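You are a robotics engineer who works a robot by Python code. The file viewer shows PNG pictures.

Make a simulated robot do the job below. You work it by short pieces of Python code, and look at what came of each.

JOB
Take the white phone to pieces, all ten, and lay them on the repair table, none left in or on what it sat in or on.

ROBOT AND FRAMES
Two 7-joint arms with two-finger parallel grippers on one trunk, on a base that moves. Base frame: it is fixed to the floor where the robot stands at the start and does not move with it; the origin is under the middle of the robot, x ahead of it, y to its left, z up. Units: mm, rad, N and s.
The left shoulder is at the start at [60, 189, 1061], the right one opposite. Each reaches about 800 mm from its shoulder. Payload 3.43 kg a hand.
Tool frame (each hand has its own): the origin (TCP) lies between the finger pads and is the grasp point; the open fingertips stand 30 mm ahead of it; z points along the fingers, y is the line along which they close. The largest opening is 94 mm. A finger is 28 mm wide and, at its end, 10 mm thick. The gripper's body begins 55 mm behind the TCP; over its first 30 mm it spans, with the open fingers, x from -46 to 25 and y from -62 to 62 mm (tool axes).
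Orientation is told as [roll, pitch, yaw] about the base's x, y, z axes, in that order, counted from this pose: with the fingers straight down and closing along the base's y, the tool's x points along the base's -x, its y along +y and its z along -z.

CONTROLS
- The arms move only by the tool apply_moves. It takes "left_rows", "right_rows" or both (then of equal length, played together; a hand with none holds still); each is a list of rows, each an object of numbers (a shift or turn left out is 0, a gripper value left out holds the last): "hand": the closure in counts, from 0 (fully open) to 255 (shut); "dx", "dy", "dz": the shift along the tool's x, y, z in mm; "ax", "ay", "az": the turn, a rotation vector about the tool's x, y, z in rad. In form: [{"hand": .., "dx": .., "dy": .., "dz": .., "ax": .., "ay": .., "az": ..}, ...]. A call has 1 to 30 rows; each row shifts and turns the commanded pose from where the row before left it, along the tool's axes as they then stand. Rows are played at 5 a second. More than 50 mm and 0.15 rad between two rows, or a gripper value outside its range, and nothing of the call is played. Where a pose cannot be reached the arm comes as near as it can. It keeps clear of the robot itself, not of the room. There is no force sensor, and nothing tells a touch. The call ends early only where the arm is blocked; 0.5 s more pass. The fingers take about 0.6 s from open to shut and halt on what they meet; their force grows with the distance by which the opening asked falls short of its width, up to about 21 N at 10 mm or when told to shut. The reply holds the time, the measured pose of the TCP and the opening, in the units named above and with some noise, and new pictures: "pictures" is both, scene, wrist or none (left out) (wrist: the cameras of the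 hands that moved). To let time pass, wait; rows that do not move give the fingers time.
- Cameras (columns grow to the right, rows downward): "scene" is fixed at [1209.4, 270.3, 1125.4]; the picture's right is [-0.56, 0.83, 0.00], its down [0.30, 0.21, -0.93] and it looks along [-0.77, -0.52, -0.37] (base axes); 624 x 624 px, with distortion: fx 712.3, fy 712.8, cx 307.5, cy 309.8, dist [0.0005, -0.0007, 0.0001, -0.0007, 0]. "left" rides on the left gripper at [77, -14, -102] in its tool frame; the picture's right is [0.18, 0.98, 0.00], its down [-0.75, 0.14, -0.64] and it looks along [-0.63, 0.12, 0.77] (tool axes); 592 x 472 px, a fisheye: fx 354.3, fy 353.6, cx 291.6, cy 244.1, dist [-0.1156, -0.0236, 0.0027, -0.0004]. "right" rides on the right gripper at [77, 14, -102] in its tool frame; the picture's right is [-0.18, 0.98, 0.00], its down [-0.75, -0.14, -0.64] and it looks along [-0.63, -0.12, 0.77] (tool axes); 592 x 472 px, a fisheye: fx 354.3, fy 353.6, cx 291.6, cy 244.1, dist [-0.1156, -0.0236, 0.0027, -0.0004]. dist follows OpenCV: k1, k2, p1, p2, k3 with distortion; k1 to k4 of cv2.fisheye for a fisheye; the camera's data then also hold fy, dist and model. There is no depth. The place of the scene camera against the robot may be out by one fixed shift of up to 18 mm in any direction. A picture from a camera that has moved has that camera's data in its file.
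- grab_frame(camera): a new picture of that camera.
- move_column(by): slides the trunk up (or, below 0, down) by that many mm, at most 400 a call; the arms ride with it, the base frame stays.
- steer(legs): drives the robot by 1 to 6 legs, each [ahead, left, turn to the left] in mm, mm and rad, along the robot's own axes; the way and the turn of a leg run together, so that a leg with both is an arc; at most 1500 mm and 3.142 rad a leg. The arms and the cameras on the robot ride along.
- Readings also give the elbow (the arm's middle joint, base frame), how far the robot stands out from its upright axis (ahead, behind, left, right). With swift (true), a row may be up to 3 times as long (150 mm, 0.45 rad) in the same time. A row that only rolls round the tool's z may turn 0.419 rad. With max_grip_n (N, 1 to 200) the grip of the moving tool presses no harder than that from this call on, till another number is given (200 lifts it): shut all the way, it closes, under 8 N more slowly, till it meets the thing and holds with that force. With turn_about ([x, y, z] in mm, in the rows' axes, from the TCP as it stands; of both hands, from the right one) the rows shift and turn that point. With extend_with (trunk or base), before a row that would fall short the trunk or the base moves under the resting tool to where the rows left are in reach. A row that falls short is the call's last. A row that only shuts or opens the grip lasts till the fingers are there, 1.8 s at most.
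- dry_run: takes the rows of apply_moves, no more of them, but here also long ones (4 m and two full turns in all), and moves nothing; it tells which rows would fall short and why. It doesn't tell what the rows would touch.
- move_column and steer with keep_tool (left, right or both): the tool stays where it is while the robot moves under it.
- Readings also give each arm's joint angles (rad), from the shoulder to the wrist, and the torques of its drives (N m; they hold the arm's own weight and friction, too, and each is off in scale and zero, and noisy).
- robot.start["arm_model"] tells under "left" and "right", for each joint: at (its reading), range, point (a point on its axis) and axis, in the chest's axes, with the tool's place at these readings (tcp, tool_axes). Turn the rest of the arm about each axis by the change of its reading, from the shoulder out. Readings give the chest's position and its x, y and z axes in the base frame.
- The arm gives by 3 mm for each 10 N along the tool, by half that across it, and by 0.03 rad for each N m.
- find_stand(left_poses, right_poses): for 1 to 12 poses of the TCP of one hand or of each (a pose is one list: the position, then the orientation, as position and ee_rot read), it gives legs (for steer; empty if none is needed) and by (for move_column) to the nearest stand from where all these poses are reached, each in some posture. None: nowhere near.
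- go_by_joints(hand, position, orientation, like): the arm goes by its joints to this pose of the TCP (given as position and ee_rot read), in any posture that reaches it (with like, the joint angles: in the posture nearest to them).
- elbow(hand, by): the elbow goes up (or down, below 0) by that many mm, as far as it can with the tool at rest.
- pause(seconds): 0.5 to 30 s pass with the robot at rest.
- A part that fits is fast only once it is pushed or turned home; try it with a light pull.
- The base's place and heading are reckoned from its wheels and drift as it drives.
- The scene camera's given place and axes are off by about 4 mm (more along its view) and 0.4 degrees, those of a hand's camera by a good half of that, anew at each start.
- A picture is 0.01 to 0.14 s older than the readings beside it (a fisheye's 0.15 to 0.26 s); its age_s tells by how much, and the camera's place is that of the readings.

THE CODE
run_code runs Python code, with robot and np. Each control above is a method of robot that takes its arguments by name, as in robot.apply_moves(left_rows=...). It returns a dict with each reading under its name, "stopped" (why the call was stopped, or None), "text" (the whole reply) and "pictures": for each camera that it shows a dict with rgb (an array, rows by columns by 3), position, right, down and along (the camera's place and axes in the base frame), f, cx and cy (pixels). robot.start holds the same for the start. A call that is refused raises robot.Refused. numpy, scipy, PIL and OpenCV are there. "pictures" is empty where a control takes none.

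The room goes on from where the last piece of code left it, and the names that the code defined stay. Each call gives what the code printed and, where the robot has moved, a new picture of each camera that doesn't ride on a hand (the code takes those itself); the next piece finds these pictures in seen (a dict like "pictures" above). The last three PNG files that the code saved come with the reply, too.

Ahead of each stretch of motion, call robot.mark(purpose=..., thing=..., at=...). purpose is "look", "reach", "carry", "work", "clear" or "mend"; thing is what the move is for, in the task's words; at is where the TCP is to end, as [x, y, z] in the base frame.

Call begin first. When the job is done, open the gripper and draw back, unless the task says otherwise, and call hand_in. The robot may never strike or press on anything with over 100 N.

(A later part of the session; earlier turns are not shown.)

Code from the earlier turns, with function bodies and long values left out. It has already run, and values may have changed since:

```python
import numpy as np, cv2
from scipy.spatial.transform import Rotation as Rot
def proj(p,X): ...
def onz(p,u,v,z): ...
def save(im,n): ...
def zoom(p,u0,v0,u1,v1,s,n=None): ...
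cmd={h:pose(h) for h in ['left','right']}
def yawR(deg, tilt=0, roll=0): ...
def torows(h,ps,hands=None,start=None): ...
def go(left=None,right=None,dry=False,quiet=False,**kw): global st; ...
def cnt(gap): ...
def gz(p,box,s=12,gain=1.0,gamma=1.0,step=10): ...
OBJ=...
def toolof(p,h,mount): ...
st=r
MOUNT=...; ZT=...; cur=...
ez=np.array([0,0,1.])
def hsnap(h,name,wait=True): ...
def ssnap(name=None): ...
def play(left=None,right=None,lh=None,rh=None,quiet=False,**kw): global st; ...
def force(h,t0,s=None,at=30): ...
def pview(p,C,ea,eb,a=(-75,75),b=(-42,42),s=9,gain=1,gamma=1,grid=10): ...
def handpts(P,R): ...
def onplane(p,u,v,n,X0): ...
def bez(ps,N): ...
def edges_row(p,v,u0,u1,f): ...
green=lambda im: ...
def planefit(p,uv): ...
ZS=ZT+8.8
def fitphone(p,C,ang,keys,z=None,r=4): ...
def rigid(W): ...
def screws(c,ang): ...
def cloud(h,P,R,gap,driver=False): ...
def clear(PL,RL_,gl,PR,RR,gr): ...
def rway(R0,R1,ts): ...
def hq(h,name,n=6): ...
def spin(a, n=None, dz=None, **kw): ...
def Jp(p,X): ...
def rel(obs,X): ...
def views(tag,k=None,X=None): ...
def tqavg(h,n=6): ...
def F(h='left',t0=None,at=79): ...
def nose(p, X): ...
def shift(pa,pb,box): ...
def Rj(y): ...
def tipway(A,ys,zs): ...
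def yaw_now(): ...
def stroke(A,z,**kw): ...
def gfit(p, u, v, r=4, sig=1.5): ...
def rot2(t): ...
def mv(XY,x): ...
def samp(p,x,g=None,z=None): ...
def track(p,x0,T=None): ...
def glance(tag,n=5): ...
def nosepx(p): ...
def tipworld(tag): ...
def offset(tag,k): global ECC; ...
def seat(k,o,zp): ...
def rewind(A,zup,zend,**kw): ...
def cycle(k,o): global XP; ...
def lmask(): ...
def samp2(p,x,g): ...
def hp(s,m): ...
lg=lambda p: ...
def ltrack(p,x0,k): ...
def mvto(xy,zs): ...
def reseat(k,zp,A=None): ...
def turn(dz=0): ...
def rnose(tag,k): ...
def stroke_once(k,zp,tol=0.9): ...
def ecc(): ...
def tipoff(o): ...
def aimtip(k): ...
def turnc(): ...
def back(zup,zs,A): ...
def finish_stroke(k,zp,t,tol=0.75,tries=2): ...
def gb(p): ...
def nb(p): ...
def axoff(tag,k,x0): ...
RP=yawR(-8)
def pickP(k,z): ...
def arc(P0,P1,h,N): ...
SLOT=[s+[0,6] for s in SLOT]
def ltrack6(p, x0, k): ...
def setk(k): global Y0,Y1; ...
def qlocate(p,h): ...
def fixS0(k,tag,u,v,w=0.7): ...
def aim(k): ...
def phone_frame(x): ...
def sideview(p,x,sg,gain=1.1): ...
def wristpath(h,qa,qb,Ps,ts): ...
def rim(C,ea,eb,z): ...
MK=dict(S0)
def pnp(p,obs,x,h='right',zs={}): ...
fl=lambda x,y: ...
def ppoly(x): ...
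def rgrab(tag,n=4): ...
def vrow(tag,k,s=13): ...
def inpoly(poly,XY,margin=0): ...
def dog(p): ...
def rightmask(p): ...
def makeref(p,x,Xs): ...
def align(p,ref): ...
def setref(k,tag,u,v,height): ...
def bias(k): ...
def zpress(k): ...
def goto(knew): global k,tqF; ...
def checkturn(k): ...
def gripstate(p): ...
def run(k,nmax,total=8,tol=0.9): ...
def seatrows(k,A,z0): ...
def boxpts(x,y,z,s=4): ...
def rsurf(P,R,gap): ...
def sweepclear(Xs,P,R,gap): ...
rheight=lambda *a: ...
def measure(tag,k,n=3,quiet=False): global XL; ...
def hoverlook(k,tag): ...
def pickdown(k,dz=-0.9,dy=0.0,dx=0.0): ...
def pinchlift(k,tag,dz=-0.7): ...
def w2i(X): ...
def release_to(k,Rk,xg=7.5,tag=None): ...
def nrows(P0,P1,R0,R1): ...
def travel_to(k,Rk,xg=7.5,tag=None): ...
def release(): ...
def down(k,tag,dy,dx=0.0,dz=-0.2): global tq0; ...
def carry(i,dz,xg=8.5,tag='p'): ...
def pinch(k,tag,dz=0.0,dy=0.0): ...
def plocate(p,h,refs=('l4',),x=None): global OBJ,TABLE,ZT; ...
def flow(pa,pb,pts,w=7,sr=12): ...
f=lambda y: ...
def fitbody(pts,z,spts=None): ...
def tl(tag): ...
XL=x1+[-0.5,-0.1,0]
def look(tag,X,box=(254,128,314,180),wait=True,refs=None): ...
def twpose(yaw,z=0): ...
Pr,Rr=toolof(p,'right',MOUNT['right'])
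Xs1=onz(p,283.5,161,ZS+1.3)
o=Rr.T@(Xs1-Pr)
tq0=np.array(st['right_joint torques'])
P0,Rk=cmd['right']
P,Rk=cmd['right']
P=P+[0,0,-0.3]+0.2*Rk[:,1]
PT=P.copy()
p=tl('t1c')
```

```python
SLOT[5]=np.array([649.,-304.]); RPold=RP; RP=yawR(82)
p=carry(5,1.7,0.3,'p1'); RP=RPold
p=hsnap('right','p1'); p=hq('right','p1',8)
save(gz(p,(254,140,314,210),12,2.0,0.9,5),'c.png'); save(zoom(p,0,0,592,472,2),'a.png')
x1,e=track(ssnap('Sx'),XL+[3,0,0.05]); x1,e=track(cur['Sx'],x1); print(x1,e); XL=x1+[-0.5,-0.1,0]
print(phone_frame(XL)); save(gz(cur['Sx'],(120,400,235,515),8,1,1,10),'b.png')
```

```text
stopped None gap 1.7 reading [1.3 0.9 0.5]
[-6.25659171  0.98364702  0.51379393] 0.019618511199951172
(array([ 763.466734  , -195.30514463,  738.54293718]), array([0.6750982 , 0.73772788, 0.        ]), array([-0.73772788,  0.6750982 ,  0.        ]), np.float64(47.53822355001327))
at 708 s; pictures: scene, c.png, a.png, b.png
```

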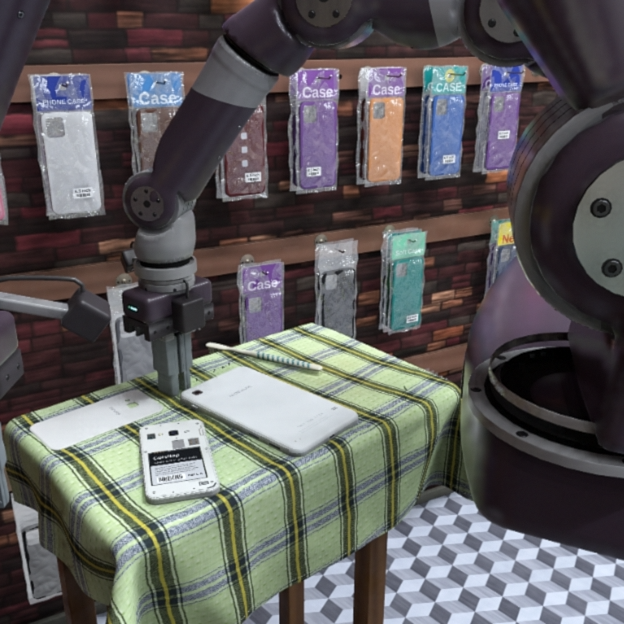

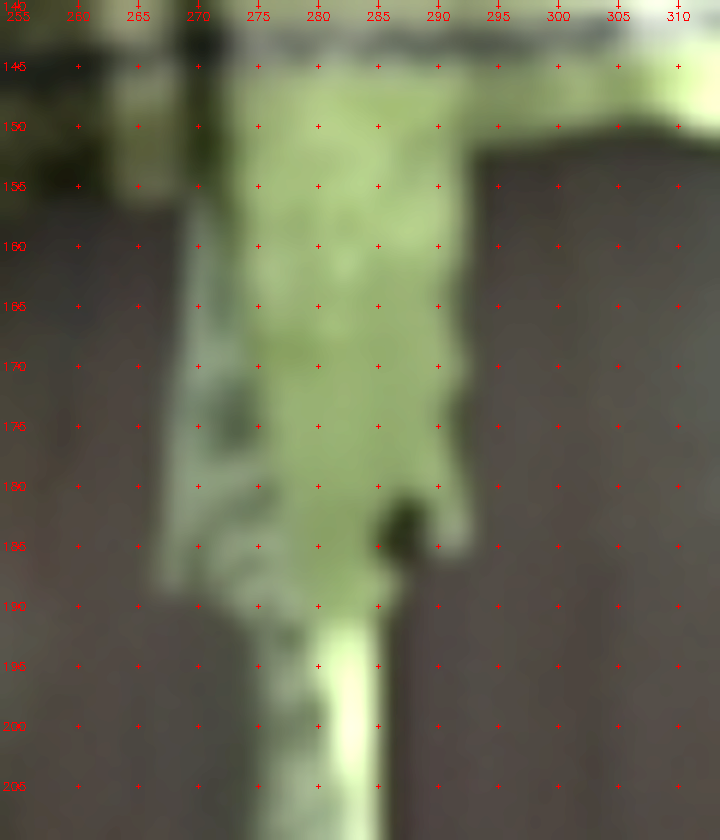

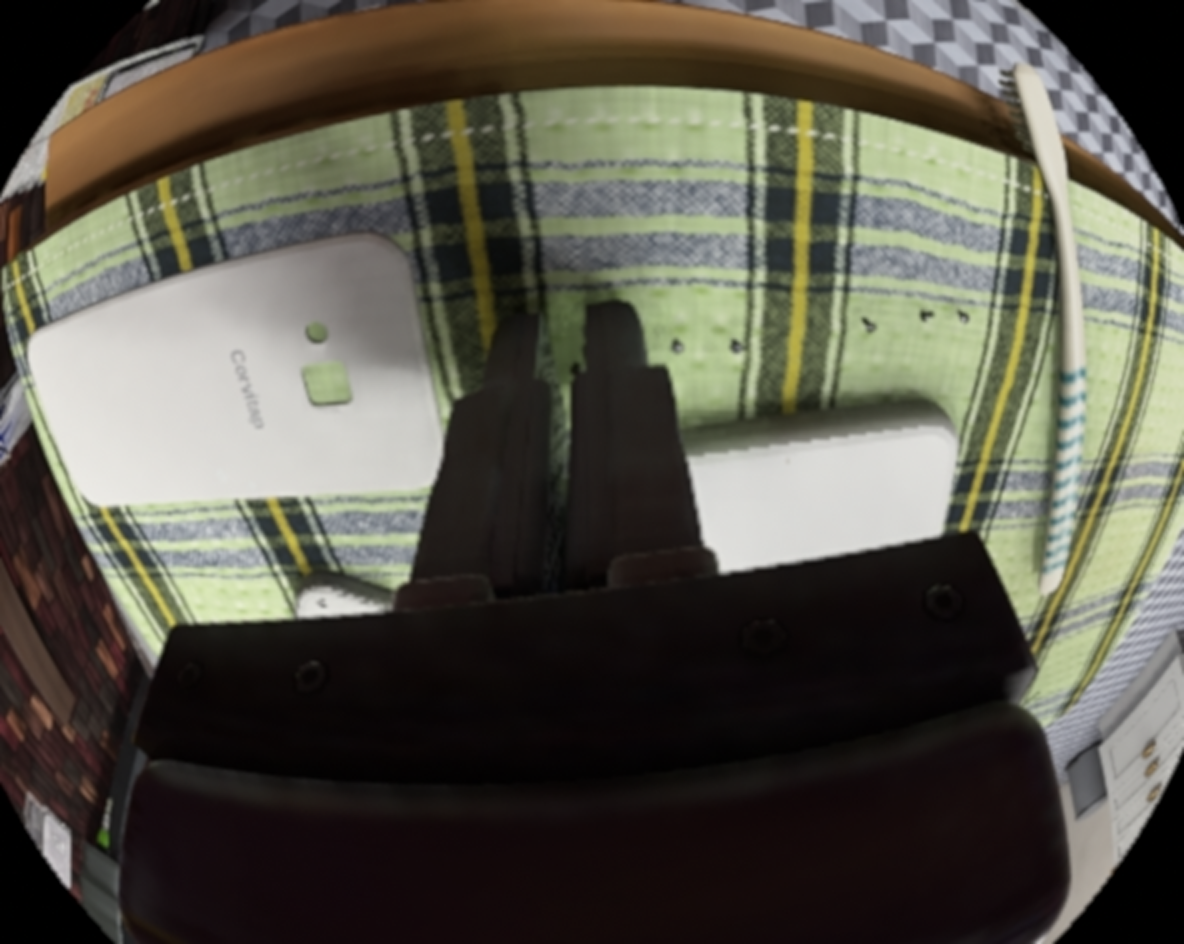

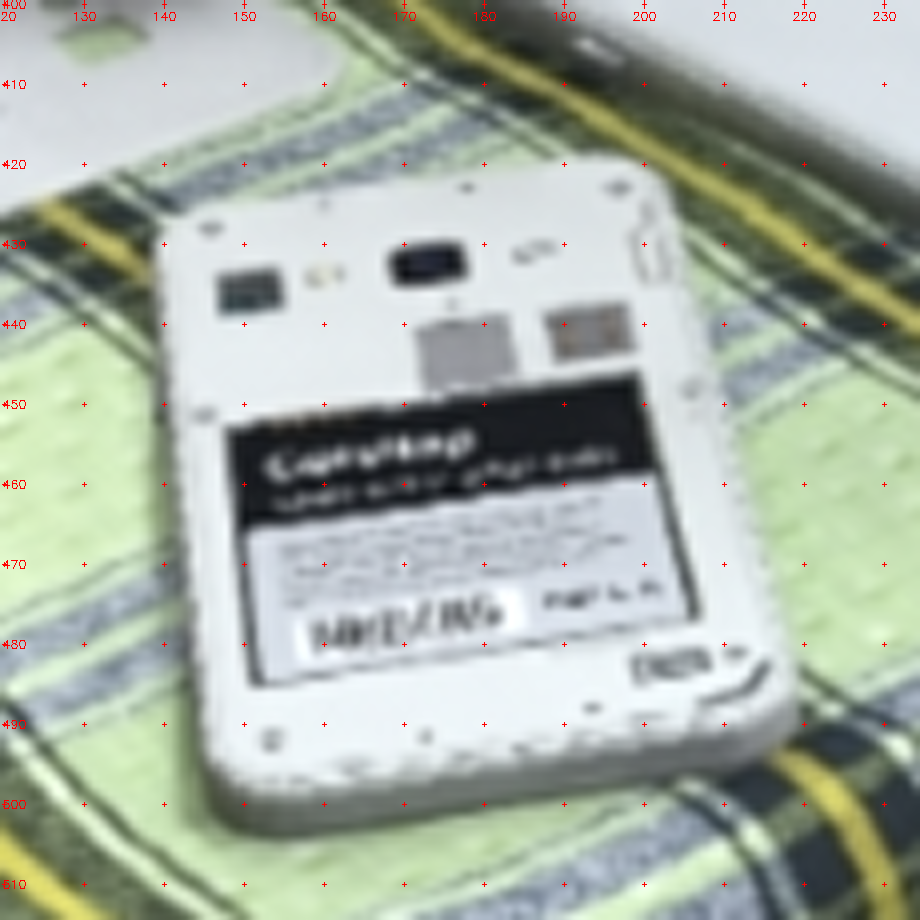

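```python
def side(p,x,b,a=(-70,70),z=(-3,13),s=12,gain=1.6):
    C,ea,eb,hd=phone_frame(x); C=np.r_[C[:2],ZT]+b*eb
    return pview(p,C,ea,ez,a=a,b=z,s=s,gain=gain,grid=5)
X3=np.array([-13.3,1.85,0.4117]); X1_=np.array([-12.94,0.34,0.4449])
ims=[side(cur['hs3'],X3,34.2),side(cur['d3'],X3,34.2),side(cur['hs1'],X1_,34.2),side(cur['d1'],X1_,34.2),side(cur['l1'],X1_,34.2)]
save(np.vstack(ims),'a.png')
ims=[cv2.resize(cur[k]['rgb'],(592,472)) for k in ['R19','R20','R21','R22','R23','Rh2','Rh3','Rh5','Rs6h']]
save(np.vstack([np.hstack(ims[i:i+3]) for i in (0,3,6)]),'b.png')
```

```text
at 708 s; pictures: a.png, b.png
```

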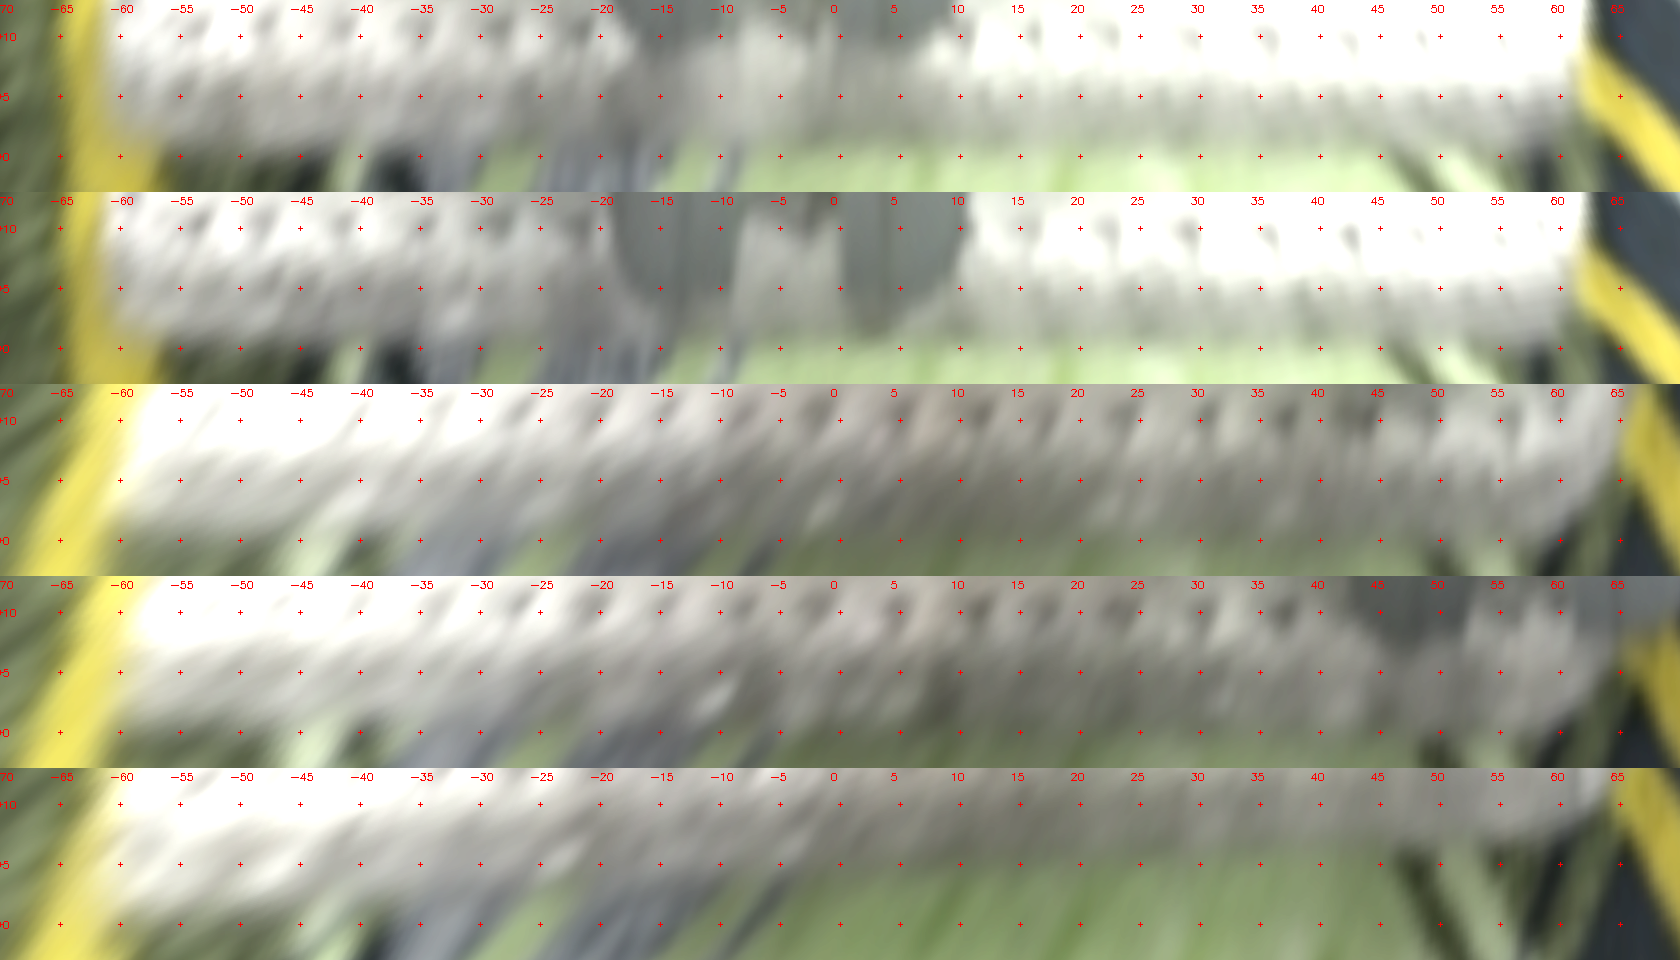

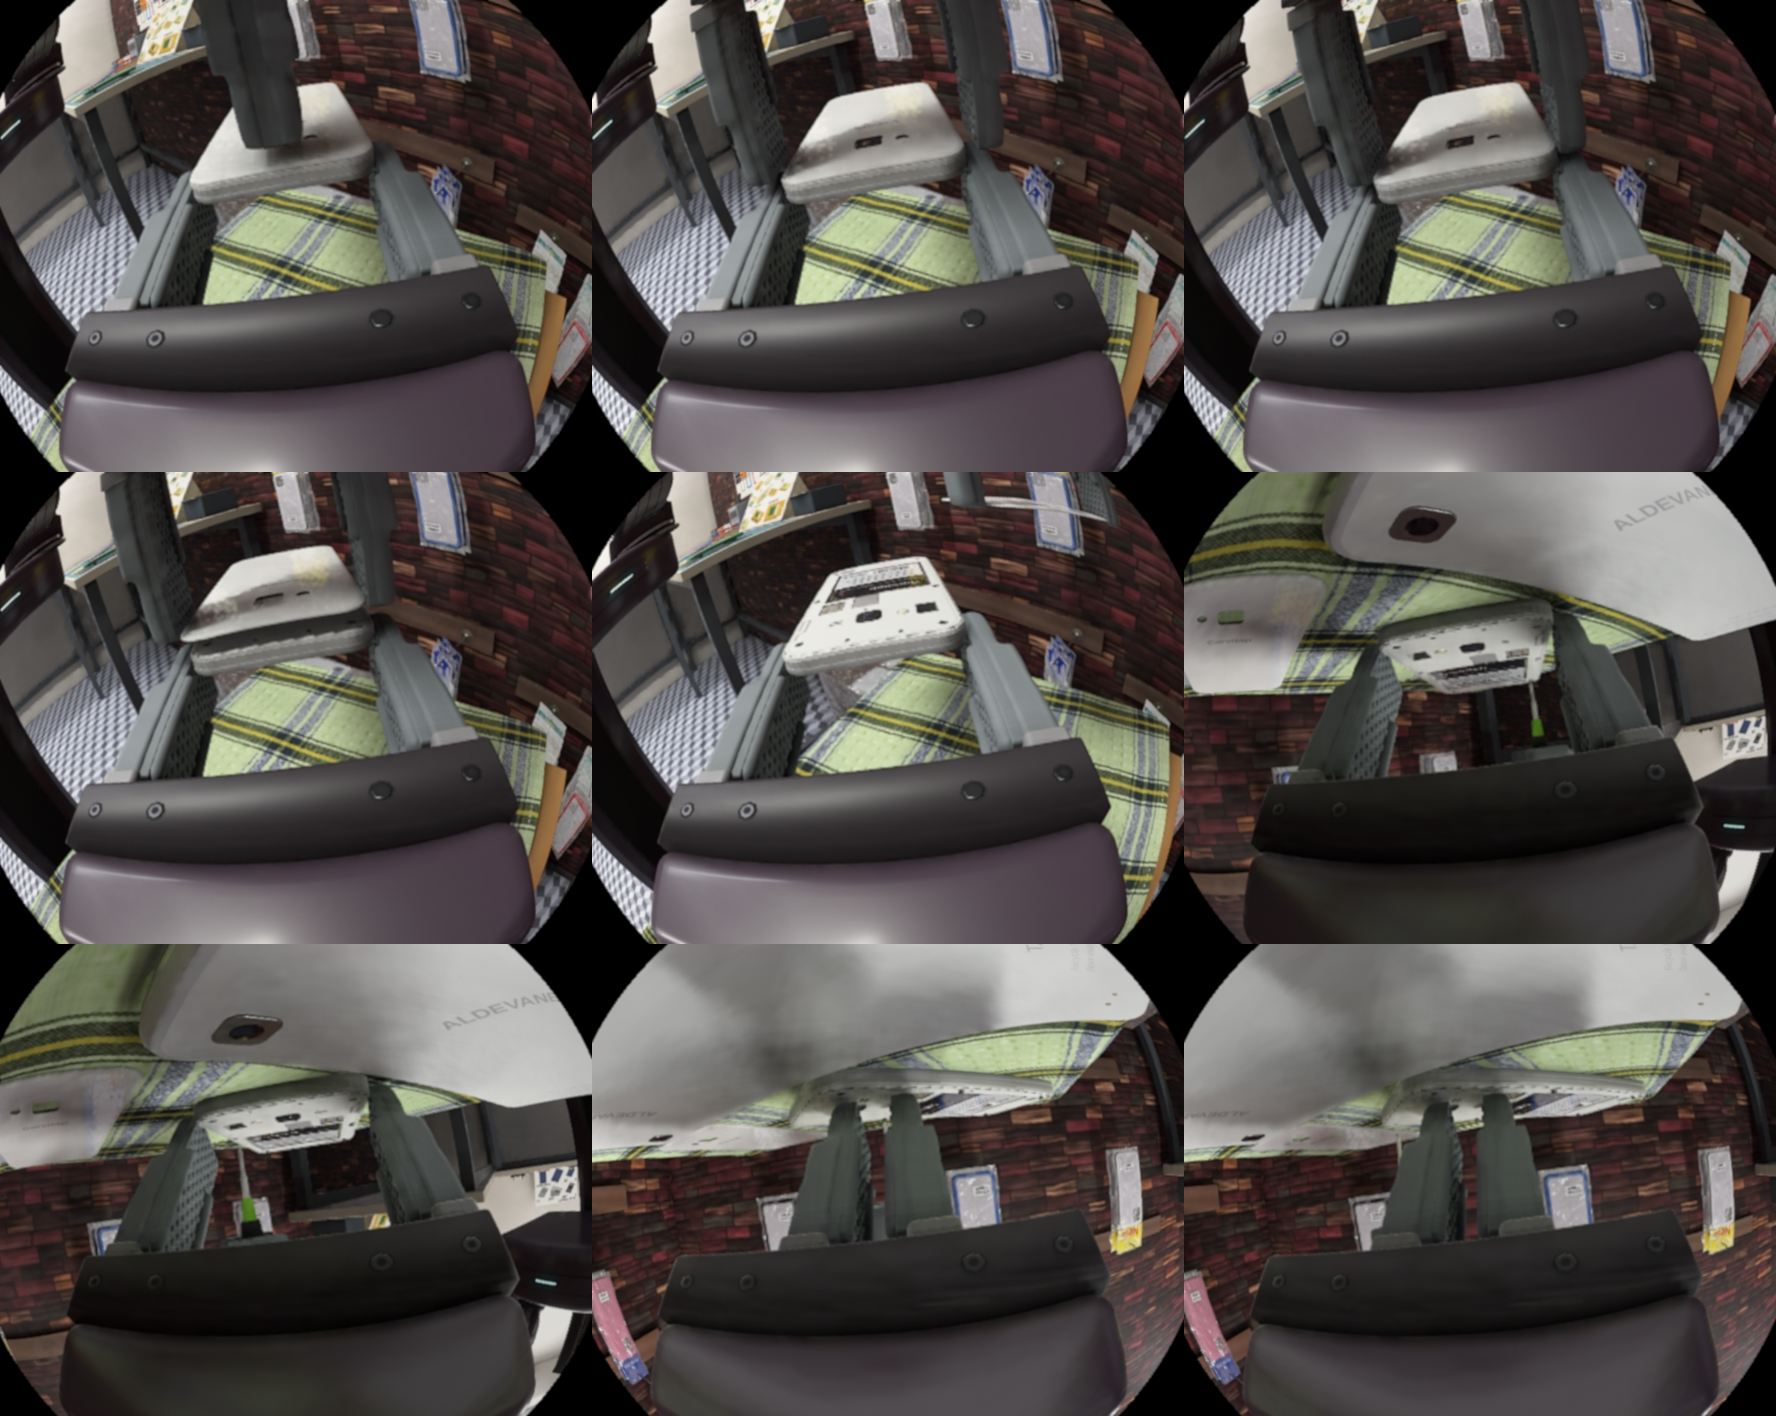

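```python
save(np.vstack([gz(cur['R23'],(180,120,390,215),8,1.3,1.0,20),gz(cur['R21'],(180,120,390,215),8,1.3,1.0,20)]),'a.png')
save(np.vstack([gz(cur['Rh2'],(180,115,390,200),8,1.6,1.0,20),gz(cur['Rh5'],(190,115,400,185),8,1.6,1.0,20)]),'b.png')
save(np.hstack([gz(cur['St2'],(135,470,225,510),10,2,1,10),gz(cur['Sl2'],(135,470,225,510),10,2,1,10)]),'c.png')
```

```text
at 708 s; pictures: a.png, b.png, c.png
```

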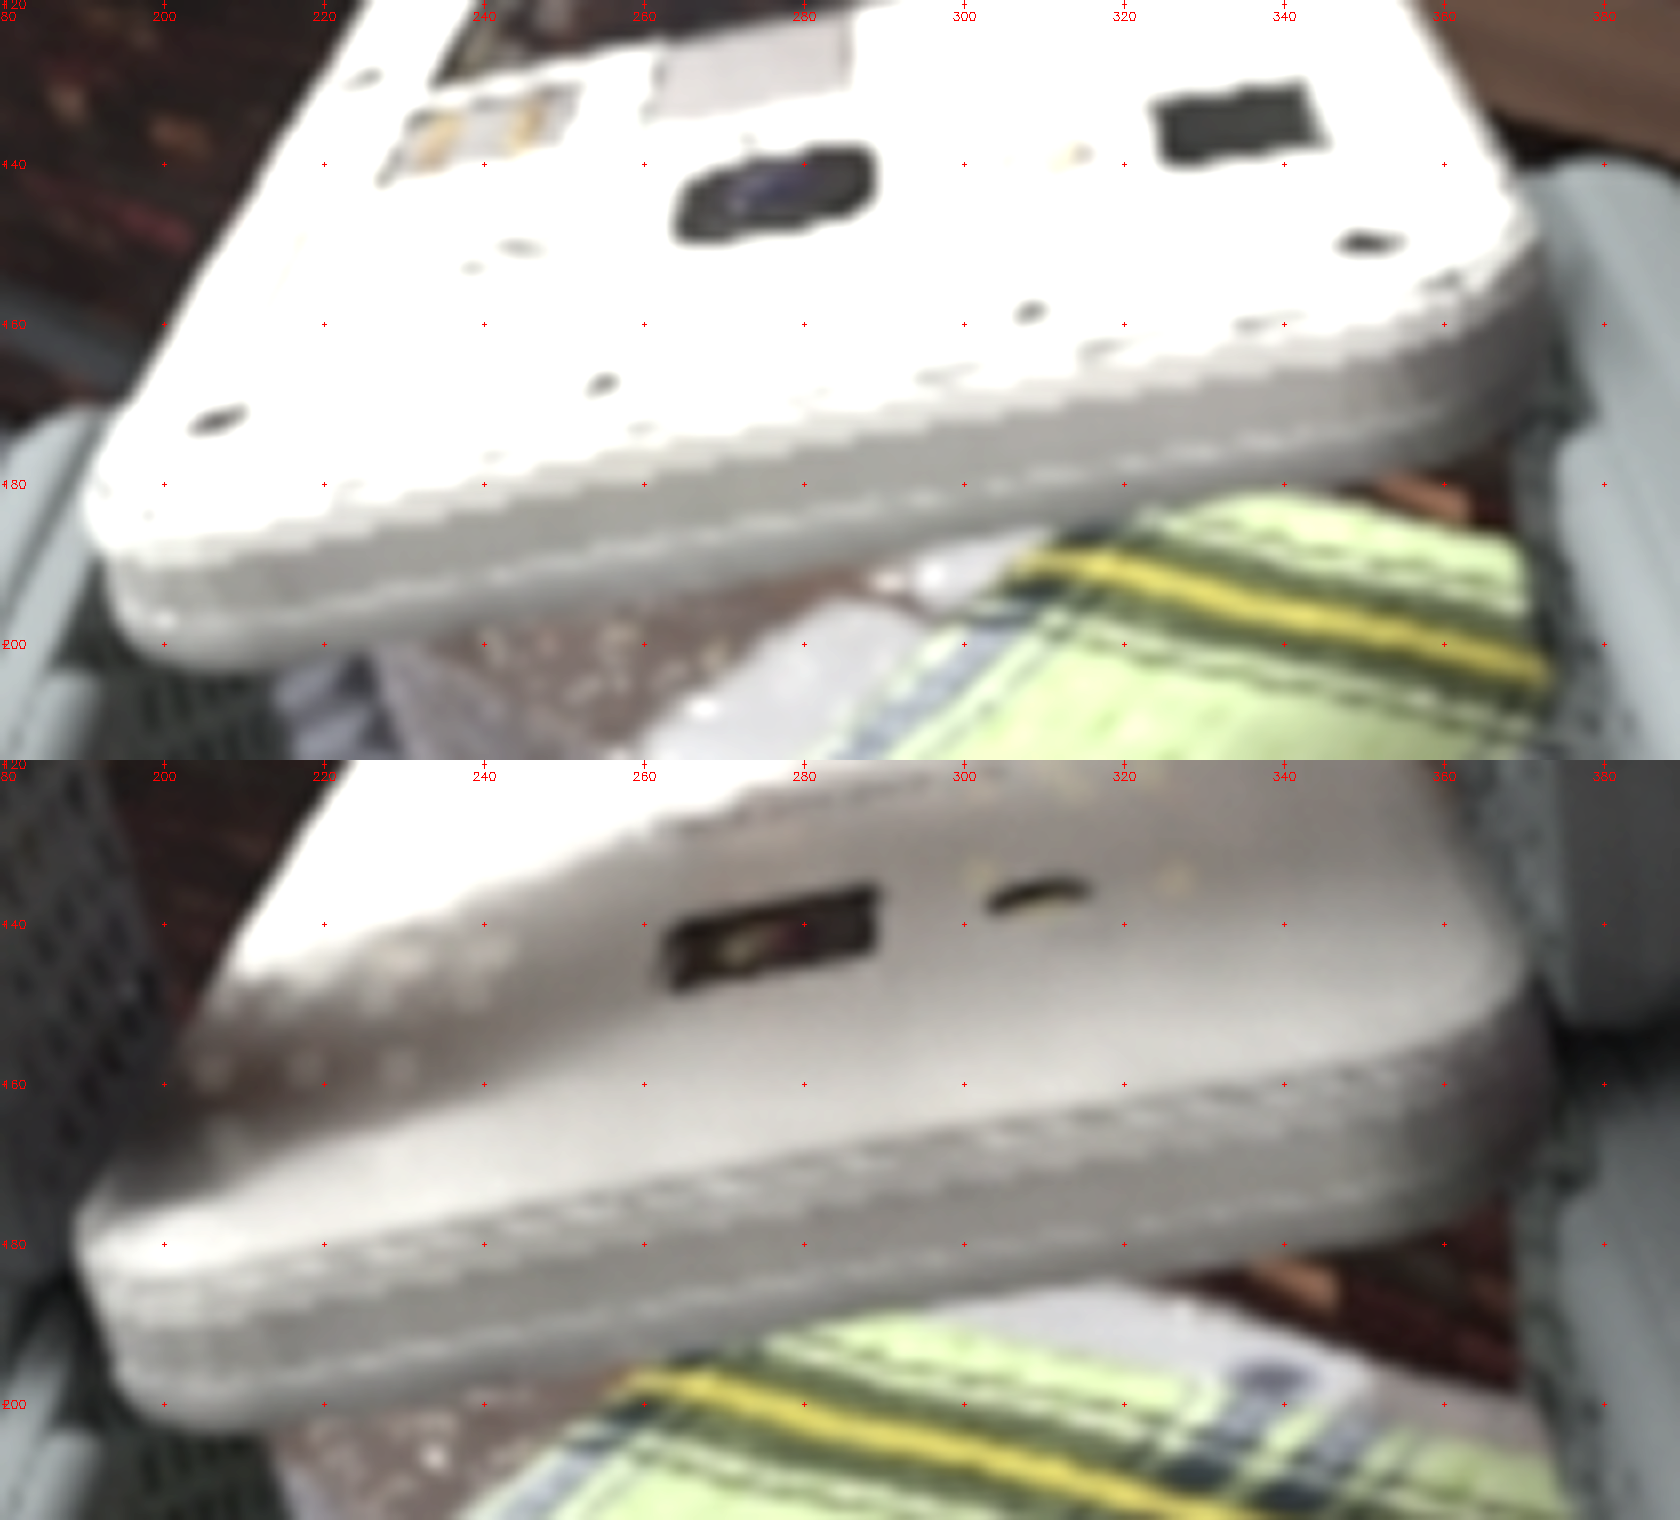

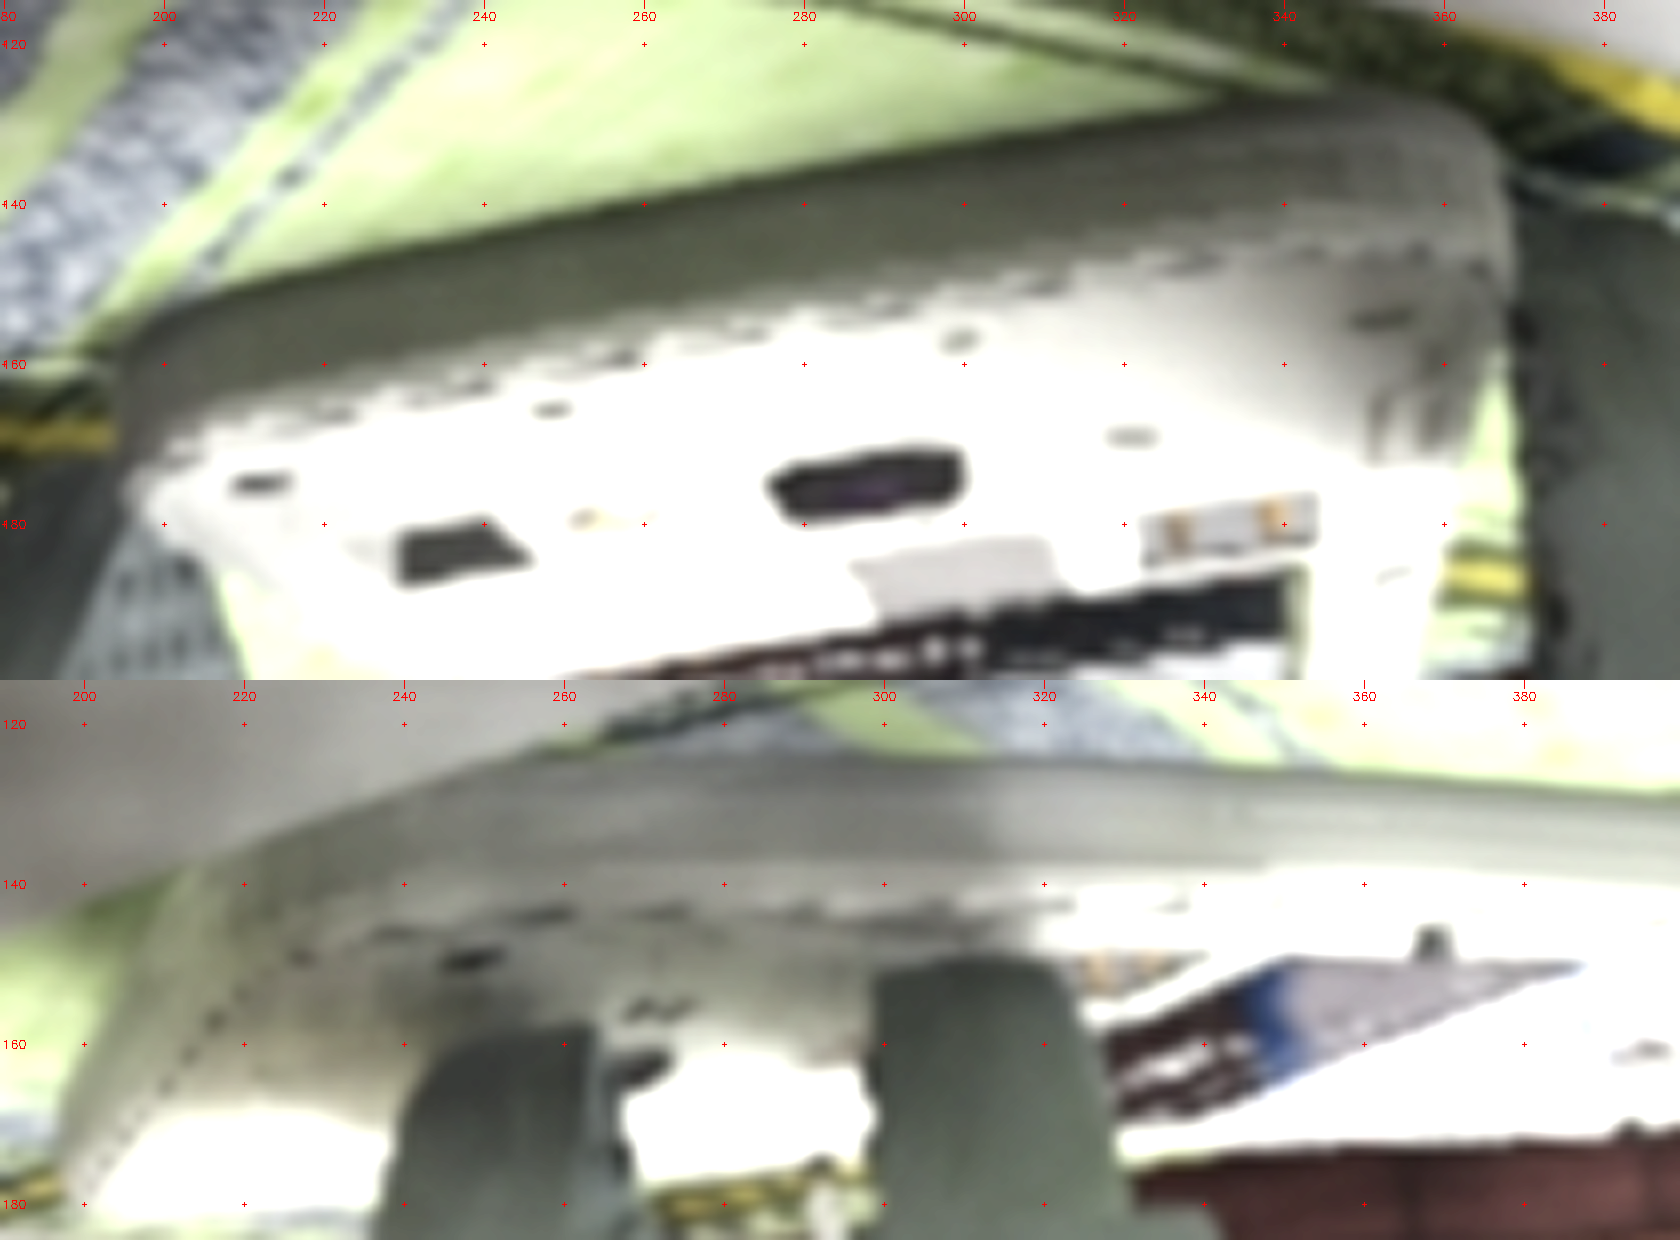

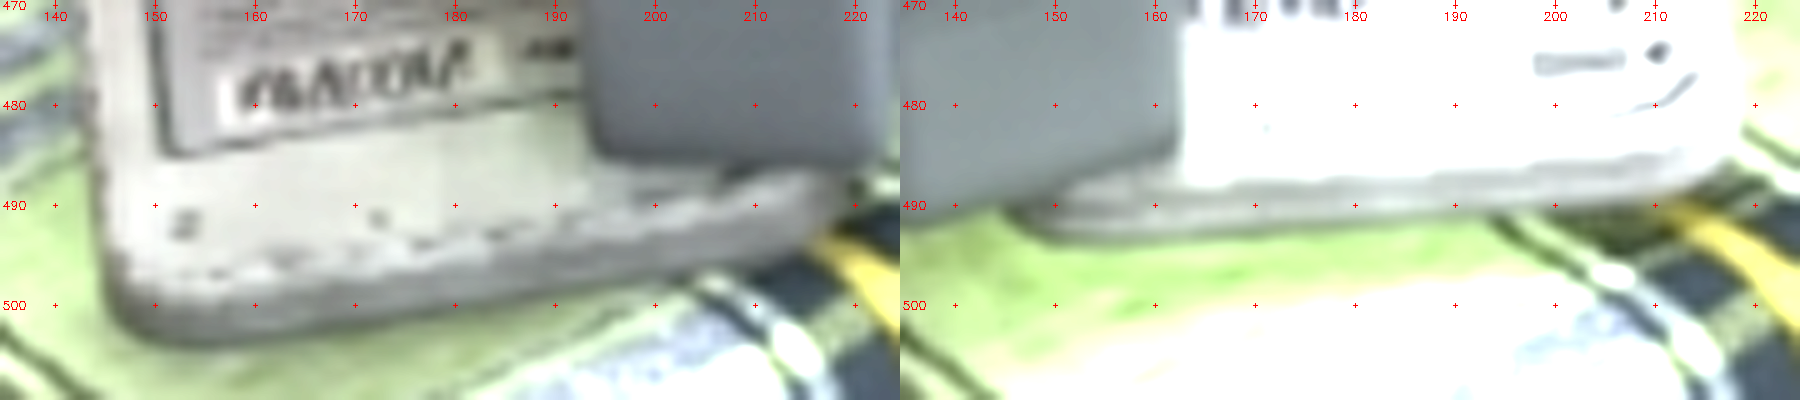

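```python
C,ea,eb,hd=phone_frame(XL); RM=yawR(hd); AG=-2.0
OBJ['phone4']=np.array([(C+sa*72*ea+sb*38*eb)[:2] for sa,sb in((1,1),(1,-1),(-1,-1),(-1,1))])
P0,R0=cmd['right']; P1=np.r_[(C+AG*ea)[:2]+[0.3,0],ZS+30+8]
N=11; ps=arc(P0+[0,0,14],P1,14,N); ts=np.clip((np.arange(1,N+1)/N-0.05)/0.8,0,1); ts=3*ts**2-2*ts**3
way=[(P0+[0,0,2],R0),(P0+[0,0,7],R0),(P0+[0,0,14],R0)]+list(zip(ps,rway(R0,RM,ts)))
hs=[None]*3+[cnt(8+(80-8)*min(1,max(0,i-1)/6)) for i in range(1,N+1)]
print(robot.dry_run(right_rows=torows('right',way))['text'], clear(*cmd['left'],11,P1,RM,80))
robot.mark(purpose='reach',thing='mid-frame',at=list(map(float,P1)))
play(right=way,rh=hs)
p=look('mf1',C); save(pview(p,C,ea,eb,s=8),'b.png')
```

```text
every row is in reach 84.86035184925687
t 711.0 stopped None {"right joints allow a turn about the tool's z of": [4.712, -1.222]}
right [ 764.6 -195.9  776.1] [0.003, -0.001, 0.827] gap 79.8 err [ 2.2  0.9 -0.4] [-0.003 -0.001  0.003] q [-0.559, 0.799, 0.407, 1.388, -0.003, 0.546, -1.703] tq [0.11, -10.44, -7.41, -3.45, 0.13, -0.15, 0.01]
located 0 [ 0.47 -0.04  0.26] tips 8.26 predicted 289.6 176.0 in tool [-1.55  0.58 38.26] gap 79.8
at 712 s; pictures: scene, a.png, b.png
```

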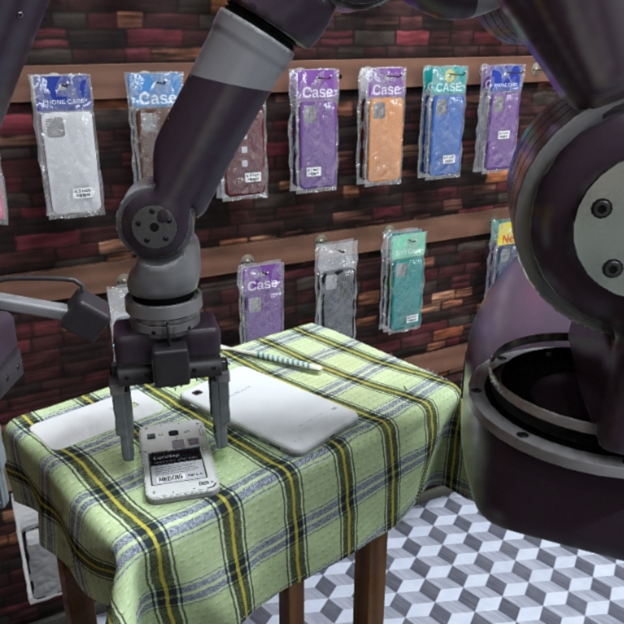

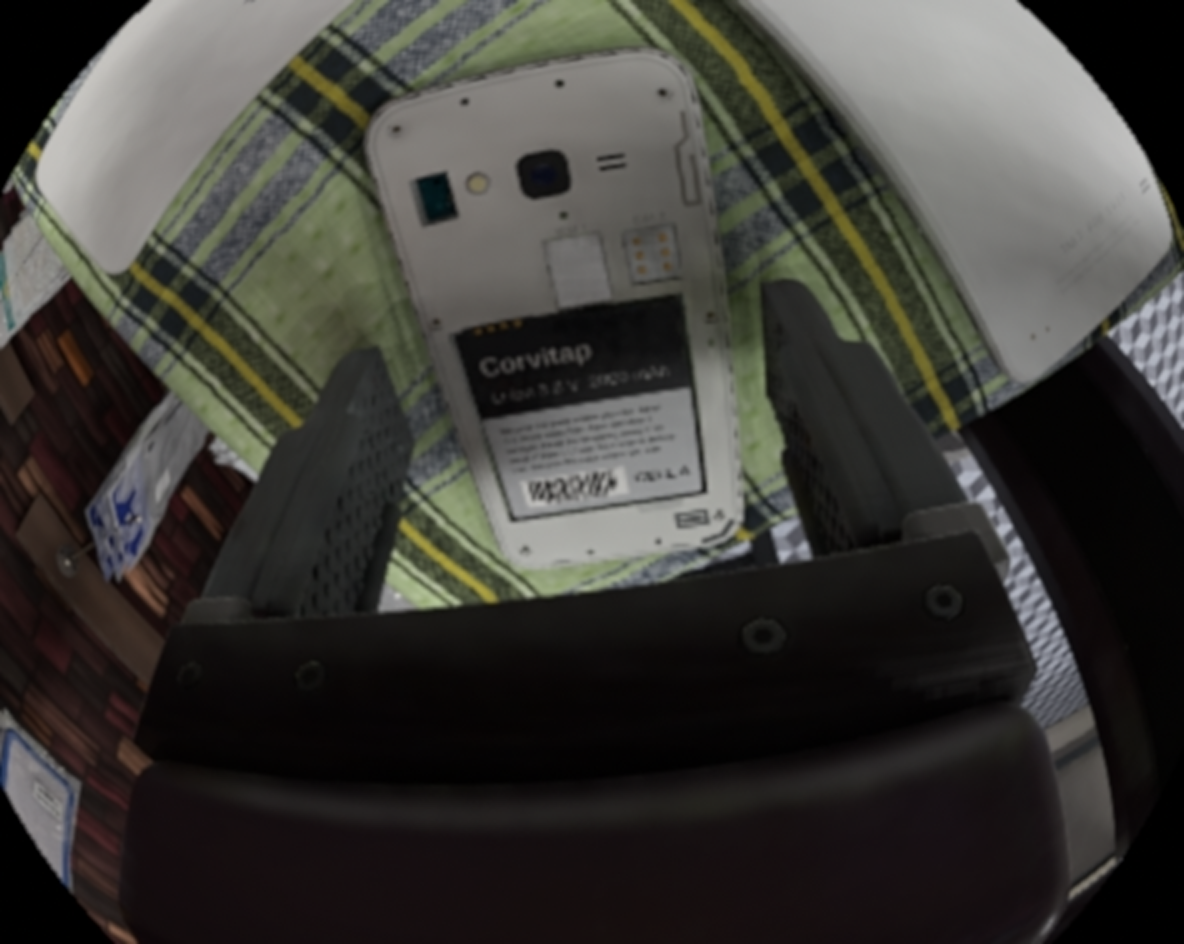

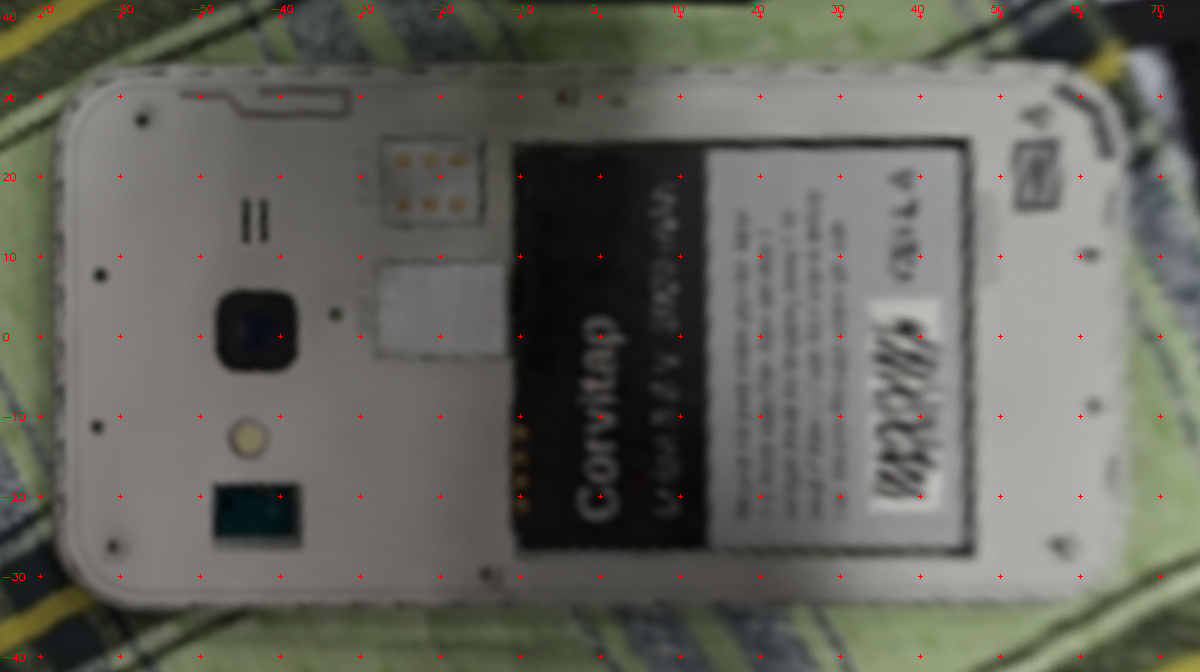

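```python
def pnph(p,x=None):
    x=XL if x is None else x; obs={}
    for k in ['s5','s6','h4','h5','h3','s3','s4','s1','s2']:
        u,v=proj(p,np.r_[mv(MK[k],x),ZS]); uv,a,s=gfit(p,u,v,5,1.5)
        if np.hypot(*(uv-[u,v]))<3.5 and a>8: obs[k]=uv
    q=pnp(p,obs,x); Pr,Rr=toolof(q,'right',MOUNT['right']); print(list(obs),'-cmd',(Pr-cmd['right'][0]).round(2),'tips over cloth',(Pr[2]-30-ZT).round(2),'phone in tool',(Rr.T@(phone_frame(x)[0]-Pr)).round(2),Rot.from_matrix(cmd['right'][1].T@Rr).as_rotvec().round(4)); return q
cur['mf1']=pnph(cur['mf1'])
P=np.r_[cmd['right'][0][:2]+0.5*RM[:2,1],ZT+30+4.1]
robot.mark(purpose='reach',thing='mid-frame',at=list(map(float,P)))
play(right=[(P+[0,0,z],RM) for z in (9,4.5,1.5,0)],rh=[cnt(76)]*4,quiet=True)
p=hsnap('right','mf2'); p=hq('right','mf2',8); cur['mf2']=p=plocate(p,'right',('mf1',)); print(toolof(p,'right',MOUNT['right'])[0][2]-30-ZT); pnph(p); save(zoom(p,0,0,592,472,2),'a.png')
```

```text
res [0.2 0.3 0.3 0.2 0.2 0.5 0.1 0.4 0.3] [ 0.144  0.52   0.125  0.003 -0.001  0.   ]
['s5', 's6', 'h4', 'h5', 'h3', 's3', 's4', 's1', 's2'] -cmd [0.61 0.1  0.29] tips over cloth 17.09 phone in tool [-1.47  0.59 38.28] [-0.0006  0.004   0.0029]
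plocated 350 res 0.12 -cmd [0.78 0.28 1.16] [-0.0009  0.003  -0.0024] tips -3.54
5.259694081062094
res [0.3 0.5 0.3 0.4 0.2 0.7 0.1 0.5 0.1] [ 0.177  0.943  0.102  0.006 -0.001  0.   ]
['s5', 's6', 'h4', 'h5', 'h3', 's3', 's4', 's1', 's2'] -cmd [0.93 0.4  1.24] tips over cloth 5.34 phone in tool [-1.11  0.09 26.54] [-0.0019  0.0086  0.0035]
at 713 s; pictures: scene, a.png
```

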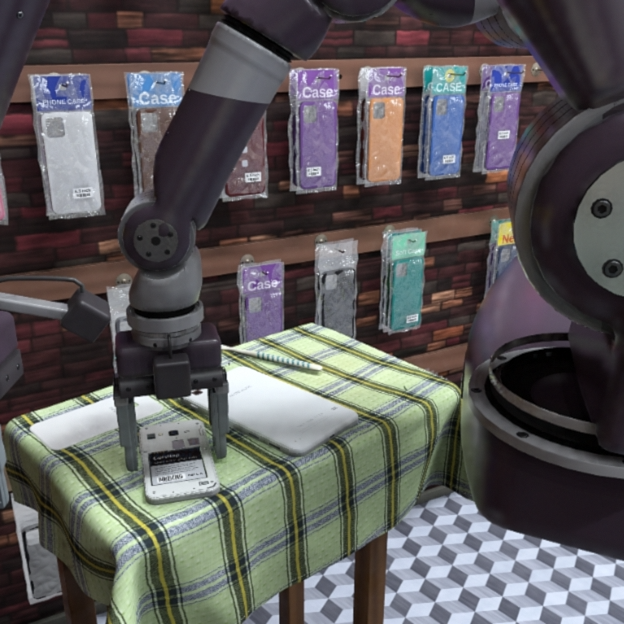

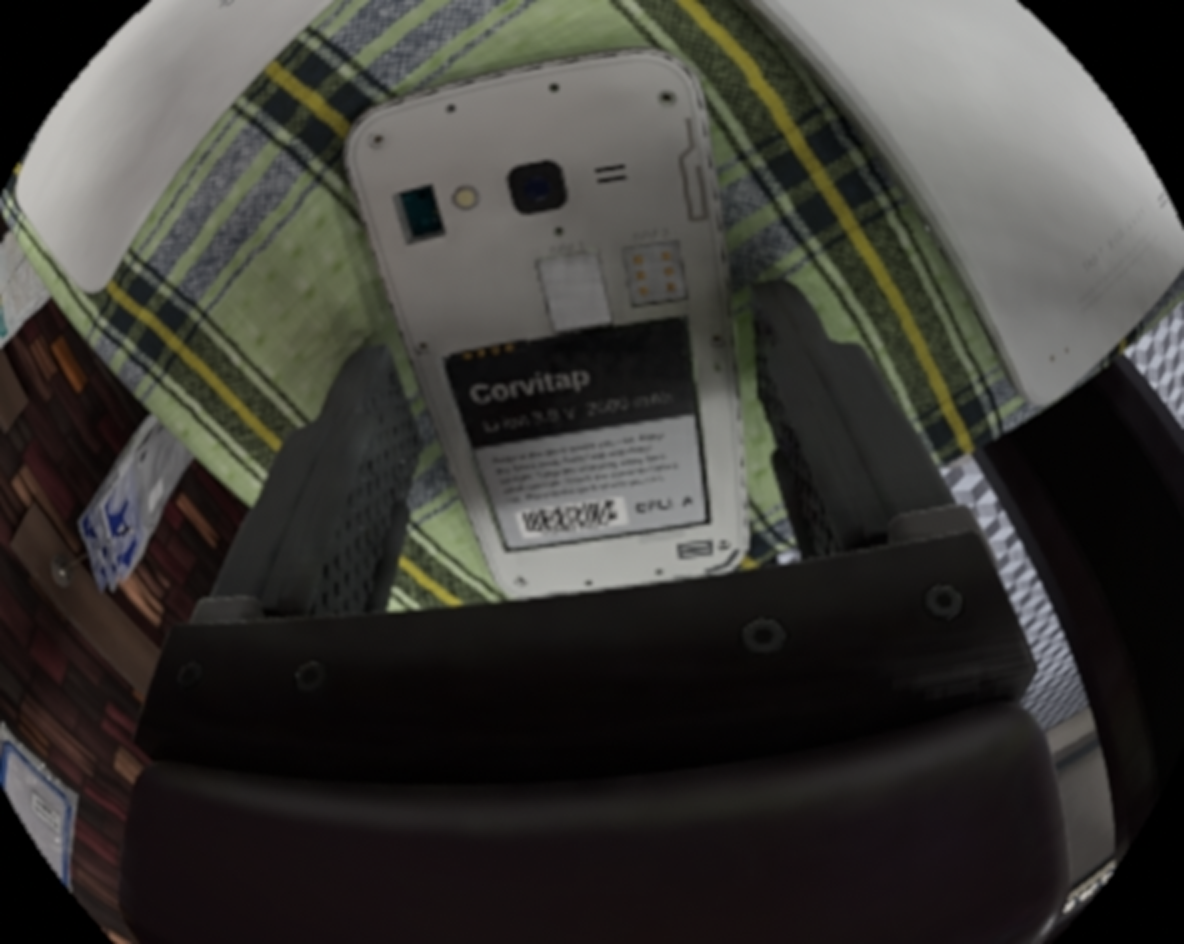

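```python
tq0=np.array(st['right_joint torques']); P=cmd['right'][0]+[0,0,-1.4]+0.3*RM[:,1]
go(right=[dict(P=P,R=RM,n=1),dict(P=P,R=RM,hand=255,n=1,ramp=False)],quiet=True,max_grip_n=12)
p=hsnap('right','mf3'); p=hq('right','mf3',6); cur['mf3']=p=plocate(p,'right',('mf1','mf2')); z=toolof(p,'right',MOUNT['right'])[0][2]-30-ZT; print('tips',z,'gap',st['right_finger_gap'],force('right',tq0))
cur['St2']=ssnap('Smf3')
if 3.0<z<5.2 and 66<st['right_finger_gap']<70:
    robot.mark(purpose='work',thing='mid-frame',at=list(map(float,P+[0,0,9])))
    play(right=[(P+[0,0,z],RM) for z in (1.5,3.5,6,9)],quiet=True)
p=tl('mf4')
```

```text
plocated 662 res 0.14 -cmd [0.84 0.02 0.44] [-0.0054  0.0025  0.005 ] tips -5.66
tips 3.144432009125012 gap 68.7 [ 0.2  0.  -0.2]
68.7 [-0.  -0.4  0.4] [-0.559, 0.803, 0.415, 1.389, -0.007, 0.529, -1.7]
at 716 s; pictures: scene, c.png, a.png
```

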